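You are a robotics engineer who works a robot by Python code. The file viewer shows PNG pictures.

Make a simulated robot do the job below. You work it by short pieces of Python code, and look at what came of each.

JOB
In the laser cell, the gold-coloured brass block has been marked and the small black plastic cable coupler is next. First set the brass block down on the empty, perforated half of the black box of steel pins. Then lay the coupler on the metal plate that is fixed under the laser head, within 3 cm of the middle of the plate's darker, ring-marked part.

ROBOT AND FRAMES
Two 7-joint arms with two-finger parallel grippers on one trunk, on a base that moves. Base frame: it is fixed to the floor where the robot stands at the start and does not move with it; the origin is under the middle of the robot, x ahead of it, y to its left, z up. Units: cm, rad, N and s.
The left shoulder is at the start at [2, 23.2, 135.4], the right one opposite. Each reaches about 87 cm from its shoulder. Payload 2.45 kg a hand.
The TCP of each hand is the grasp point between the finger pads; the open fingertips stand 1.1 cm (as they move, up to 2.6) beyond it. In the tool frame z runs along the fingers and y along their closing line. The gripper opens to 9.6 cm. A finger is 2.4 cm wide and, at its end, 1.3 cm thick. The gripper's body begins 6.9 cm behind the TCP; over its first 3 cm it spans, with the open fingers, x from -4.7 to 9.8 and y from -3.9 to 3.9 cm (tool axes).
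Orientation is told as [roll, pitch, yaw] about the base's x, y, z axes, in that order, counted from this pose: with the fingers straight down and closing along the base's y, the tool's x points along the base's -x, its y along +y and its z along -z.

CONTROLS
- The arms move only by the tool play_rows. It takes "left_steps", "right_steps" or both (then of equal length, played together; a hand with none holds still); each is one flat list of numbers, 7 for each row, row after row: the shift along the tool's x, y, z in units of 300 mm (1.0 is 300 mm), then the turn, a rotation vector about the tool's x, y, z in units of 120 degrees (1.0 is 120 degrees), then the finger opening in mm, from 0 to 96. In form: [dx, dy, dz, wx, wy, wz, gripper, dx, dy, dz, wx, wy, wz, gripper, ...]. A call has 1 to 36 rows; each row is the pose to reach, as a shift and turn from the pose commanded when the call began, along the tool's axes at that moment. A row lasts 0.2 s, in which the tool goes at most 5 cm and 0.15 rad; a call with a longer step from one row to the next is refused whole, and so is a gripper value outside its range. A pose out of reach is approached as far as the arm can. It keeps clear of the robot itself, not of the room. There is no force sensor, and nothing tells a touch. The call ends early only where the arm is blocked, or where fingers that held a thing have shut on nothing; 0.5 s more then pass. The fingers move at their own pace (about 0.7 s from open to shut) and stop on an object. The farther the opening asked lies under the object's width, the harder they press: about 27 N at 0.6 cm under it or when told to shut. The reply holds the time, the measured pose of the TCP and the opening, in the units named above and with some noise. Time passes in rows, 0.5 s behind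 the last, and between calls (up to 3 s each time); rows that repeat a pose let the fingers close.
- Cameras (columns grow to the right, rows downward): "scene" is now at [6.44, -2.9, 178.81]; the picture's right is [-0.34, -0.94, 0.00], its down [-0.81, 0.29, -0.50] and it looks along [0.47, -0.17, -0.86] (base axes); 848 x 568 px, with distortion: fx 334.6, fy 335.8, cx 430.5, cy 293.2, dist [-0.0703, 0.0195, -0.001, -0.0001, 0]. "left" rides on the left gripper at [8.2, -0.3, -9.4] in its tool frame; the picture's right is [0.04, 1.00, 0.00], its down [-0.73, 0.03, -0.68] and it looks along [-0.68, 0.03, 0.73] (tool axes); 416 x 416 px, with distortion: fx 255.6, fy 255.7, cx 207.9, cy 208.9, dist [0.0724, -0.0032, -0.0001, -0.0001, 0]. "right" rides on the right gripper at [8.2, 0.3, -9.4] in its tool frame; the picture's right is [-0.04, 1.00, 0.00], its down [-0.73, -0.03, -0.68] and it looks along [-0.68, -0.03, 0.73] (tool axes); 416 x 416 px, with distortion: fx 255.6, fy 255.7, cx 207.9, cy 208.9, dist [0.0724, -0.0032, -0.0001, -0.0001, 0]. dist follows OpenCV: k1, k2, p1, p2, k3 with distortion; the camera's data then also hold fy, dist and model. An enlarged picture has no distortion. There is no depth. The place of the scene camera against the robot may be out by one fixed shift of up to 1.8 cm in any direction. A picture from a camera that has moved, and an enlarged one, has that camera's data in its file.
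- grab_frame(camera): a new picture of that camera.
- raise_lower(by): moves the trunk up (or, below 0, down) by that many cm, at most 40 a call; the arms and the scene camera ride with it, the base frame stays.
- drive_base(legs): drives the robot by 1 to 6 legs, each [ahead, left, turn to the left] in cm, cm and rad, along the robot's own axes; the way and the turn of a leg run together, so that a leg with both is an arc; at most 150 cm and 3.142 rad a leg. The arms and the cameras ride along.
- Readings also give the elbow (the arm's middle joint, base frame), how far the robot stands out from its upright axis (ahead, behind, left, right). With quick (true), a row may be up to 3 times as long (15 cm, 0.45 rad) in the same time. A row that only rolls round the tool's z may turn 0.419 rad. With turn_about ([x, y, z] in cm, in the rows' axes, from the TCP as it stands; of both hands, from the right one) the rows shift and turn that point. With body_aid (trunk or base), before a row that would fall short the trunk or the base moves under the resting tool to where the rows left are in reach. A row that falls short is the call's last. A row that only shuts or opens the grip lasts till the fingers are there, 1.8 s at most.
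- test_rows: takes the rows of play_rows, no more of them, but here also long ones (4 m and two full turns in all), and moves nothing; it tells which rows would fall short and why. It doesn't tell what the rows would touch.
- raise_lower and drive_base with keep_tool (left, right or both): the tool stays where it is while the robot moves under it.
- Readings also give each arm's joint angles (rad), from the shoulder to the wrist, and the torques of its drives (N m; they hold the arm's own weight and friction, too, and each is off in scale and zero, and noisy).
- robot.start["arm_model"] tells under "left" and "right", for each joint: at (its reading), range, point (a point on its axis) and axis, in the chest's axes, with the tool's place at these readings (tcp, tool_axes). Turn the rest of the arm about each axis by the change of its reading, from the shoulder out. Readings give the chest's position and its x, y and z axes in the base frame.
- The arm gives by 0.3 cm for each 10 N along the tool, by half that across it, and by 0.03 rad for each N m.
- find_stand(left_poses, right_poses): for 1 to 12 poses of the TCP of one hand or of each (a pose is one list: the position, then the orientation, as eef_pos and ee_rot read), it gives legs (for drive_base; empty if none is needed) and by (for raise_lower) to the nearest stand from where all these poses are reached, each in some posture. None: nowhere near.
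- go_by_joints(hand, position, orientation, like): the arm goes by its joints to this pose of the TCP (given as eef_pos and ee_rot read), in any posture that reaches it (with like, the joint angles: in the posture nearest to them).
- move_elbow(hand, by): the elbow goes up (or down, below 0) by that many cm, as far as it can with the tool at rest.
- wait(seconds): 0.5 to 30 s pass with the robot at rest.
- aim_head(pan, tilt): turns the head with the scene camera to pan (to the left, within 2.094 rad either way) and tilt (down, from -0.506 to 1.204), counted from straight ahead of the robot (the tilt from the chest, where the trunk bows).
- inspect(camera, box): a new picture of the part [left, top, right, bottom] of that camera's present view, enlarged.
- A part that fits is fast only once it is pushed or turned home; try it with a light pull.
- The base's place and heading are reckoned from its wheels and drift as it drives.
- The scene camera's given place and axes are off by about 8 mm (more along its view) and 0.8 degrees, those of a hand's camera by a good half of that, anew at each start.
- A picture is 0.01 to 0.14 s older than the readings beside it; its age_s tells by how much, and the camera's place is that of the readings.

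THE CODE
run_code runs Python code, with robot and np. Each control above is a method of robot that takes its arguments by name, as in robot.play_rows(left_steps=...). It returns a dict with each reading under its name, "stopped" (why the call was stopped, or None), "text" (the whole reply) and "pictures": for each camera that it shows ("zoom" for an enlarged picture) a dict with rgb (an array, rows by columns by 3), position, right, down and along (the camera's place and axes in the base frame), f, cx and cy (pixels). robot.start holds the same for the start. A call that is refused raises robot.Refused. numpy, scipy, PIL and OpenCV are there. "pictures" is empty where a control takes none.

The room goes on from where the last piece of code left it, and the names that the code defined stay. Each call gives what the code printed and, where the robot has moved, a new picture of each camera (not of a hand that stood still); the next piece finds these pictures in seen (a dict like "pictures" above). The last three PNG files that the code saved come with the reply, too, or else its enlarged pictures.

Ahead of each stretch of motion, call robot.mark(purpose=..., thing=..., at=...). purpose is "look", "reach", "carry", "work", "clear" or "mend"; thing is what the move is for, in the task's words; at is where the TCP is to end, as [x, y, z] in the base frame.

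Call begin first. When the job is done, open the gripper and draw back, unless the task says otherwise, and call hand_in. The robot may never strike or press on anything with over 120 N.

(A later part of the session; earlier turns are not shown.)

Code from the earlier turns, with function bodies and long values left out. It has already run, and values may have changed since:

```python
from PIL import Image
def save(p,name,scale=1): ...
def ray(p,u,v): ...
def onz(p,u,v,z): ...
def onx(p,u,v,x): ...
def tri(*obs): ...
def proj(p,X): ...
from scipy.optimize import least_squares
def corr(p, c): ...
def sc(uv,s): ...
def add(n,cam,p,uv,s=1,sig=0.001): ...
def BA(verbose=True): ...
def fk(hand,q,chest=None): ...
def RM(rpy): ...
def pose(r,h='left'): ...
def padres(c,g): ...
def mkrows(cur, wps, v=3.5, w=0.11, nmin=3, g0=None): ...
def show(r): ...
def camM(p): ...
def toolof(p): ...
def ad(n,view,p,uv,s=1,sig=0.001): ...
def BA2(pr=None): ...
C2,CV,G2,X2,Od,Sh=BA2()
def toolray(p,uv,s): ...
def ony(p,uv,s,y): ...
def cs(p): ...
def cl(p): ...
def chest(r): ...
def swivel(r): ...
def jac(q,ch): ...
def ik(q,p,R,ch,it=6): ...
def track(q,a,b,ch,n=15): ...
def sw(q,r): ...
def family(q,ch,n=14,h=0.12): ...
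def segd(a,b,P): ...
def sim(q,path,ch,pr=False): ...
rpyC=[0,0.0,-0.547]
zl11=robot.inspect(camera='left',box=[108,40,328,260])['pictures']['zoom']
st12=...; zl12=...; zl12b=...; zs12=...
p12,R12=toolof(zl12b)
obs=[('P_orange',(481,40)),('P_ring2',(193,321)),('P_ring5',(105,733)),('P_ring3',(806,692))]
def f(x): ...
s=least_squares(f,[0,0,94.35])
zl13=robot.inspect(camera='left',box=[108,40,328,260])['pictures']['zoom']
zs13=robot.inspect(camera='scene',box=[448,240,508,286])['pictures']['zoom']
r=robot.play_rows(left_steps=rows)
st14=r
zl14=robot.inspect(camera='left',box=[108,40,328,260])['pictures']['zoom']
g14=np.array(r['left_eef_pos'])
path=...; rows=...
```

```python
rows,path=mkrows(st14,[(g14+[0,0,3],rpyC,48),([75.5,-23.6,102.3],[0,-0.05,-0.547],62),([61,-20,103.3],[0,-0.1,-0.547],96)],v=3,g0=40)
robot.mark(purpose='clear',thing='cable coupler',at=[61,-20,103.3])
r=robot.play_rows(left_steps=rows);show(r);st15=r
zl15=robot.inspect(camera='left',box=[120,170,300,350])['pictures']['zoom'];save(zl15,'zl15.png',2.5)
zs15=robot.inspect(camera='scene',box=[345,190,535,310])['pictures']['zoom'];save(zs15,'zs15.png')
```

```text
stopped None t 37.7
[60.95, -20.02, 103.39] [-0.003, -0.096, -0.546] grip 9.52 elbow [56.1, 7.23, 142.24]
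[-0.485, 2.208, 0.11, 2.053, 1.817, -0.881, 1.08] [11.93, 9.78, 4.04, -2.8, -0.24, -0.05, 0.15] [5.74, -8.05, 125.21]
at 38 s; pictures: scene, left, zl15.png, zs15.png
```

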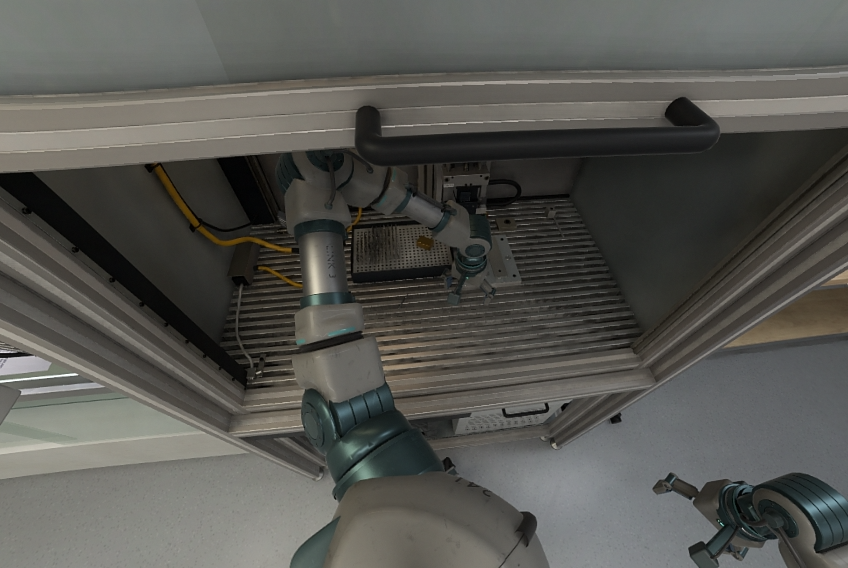

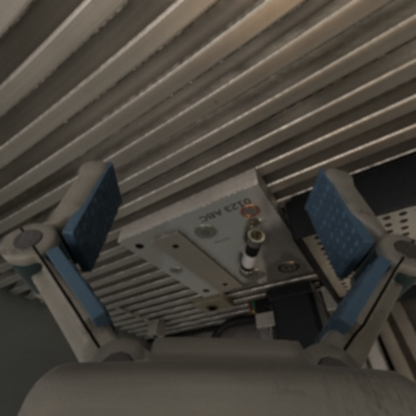

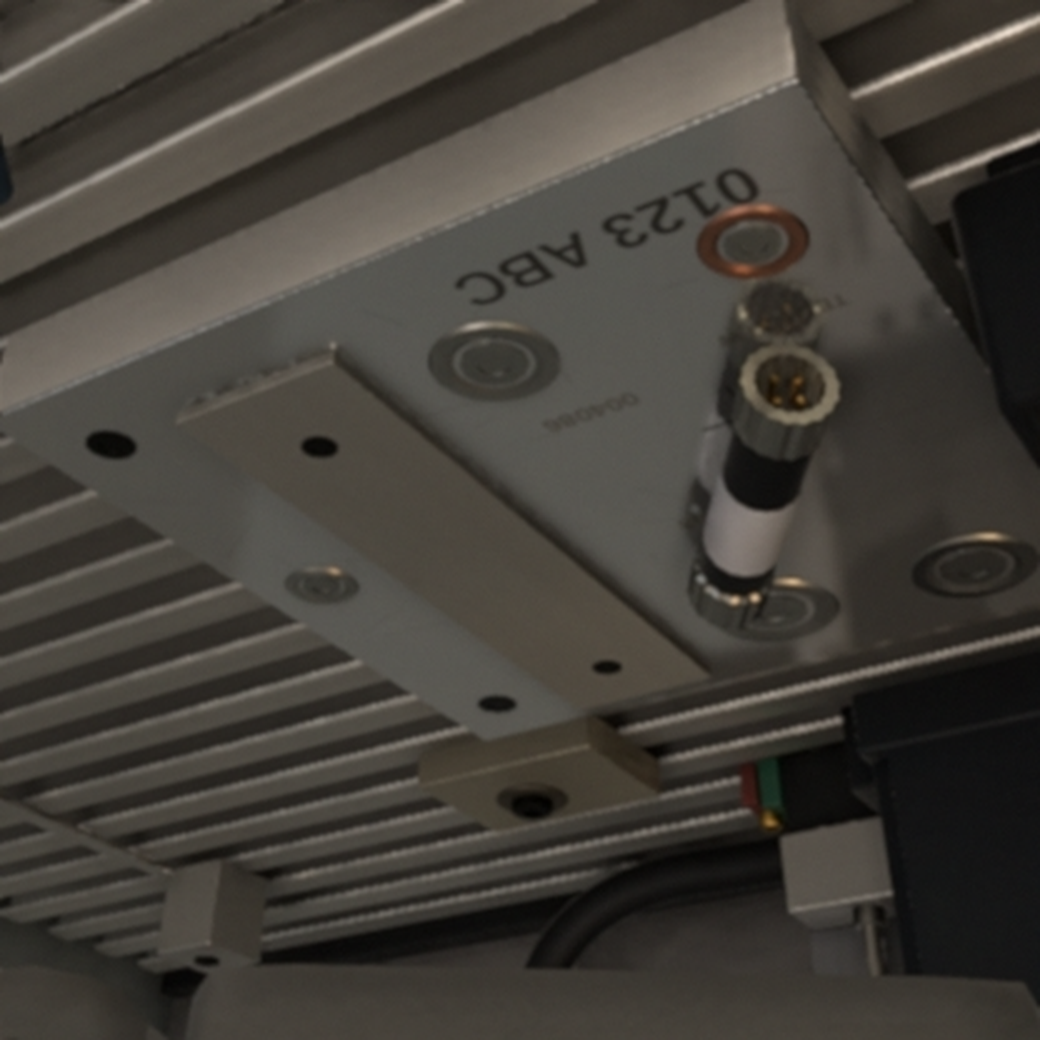

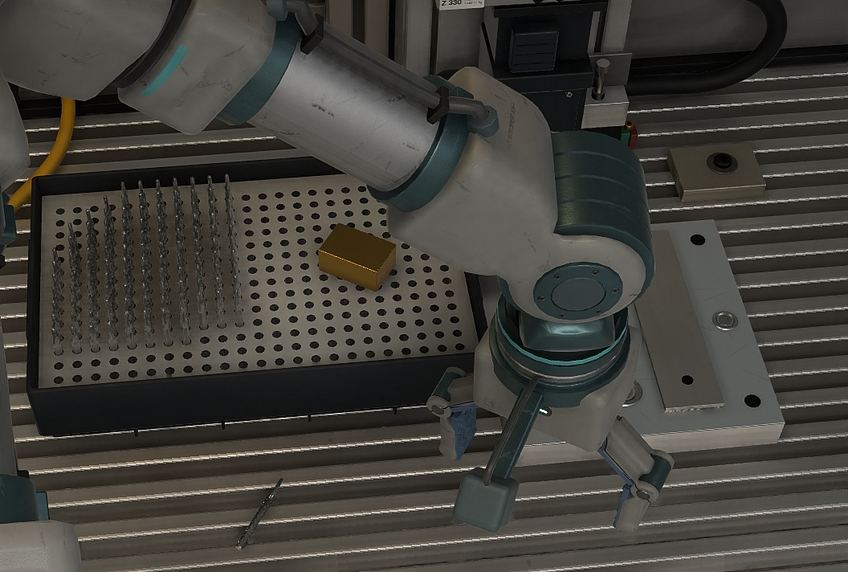

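```python
c=cl(zl15)
a=onz(c,*sc((790,386),2.5),95.25);b=onz(c,*sc((728,597),2.5),95.25)
rings=np.array([onz(c,*sc(uv,2.5),94.35) for uv in [(753,241),(493,361),(976,565),(781,608)]])
m=(a+b)/2;print(a,b,np.linalg.norm(a-b),m,'rings mid',rings.mean(0),np.linalg.norm((m-rings.mean(0))[:2]),np.linalg.norm(m[:2]-[79.0,-24.6]))
zl16=robot.inspect(camera='left',box=[120,170,300,350]);print(zl16['text']);zl16=zl16['pictures']['zoom']
Image.fromarray(np.hstack([zl15['rgb'],zl16['rgb']]).astype(np.uint8)).save('cmp.png')
```

```text
[ 75.47 -22.61  95.25] [ 82.57 -26.82  95.25] 8.255771346987144 [ 79.02 -24.71  95.25] rings mid [ 79.07 -24.49  94.35] 0.2352495679947971 0.11449993943613691
2.34 times; it has an f, cx and cy of its own
at 38 s; pictures: cmp.png
```

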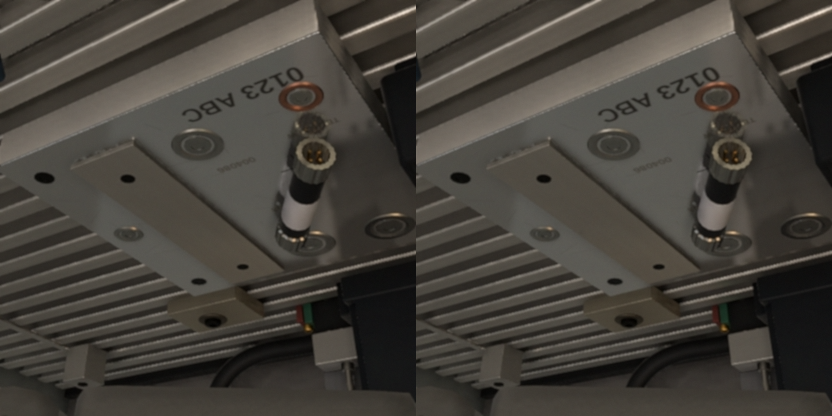

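Request:
hand_in()

```text
Handed in.
```

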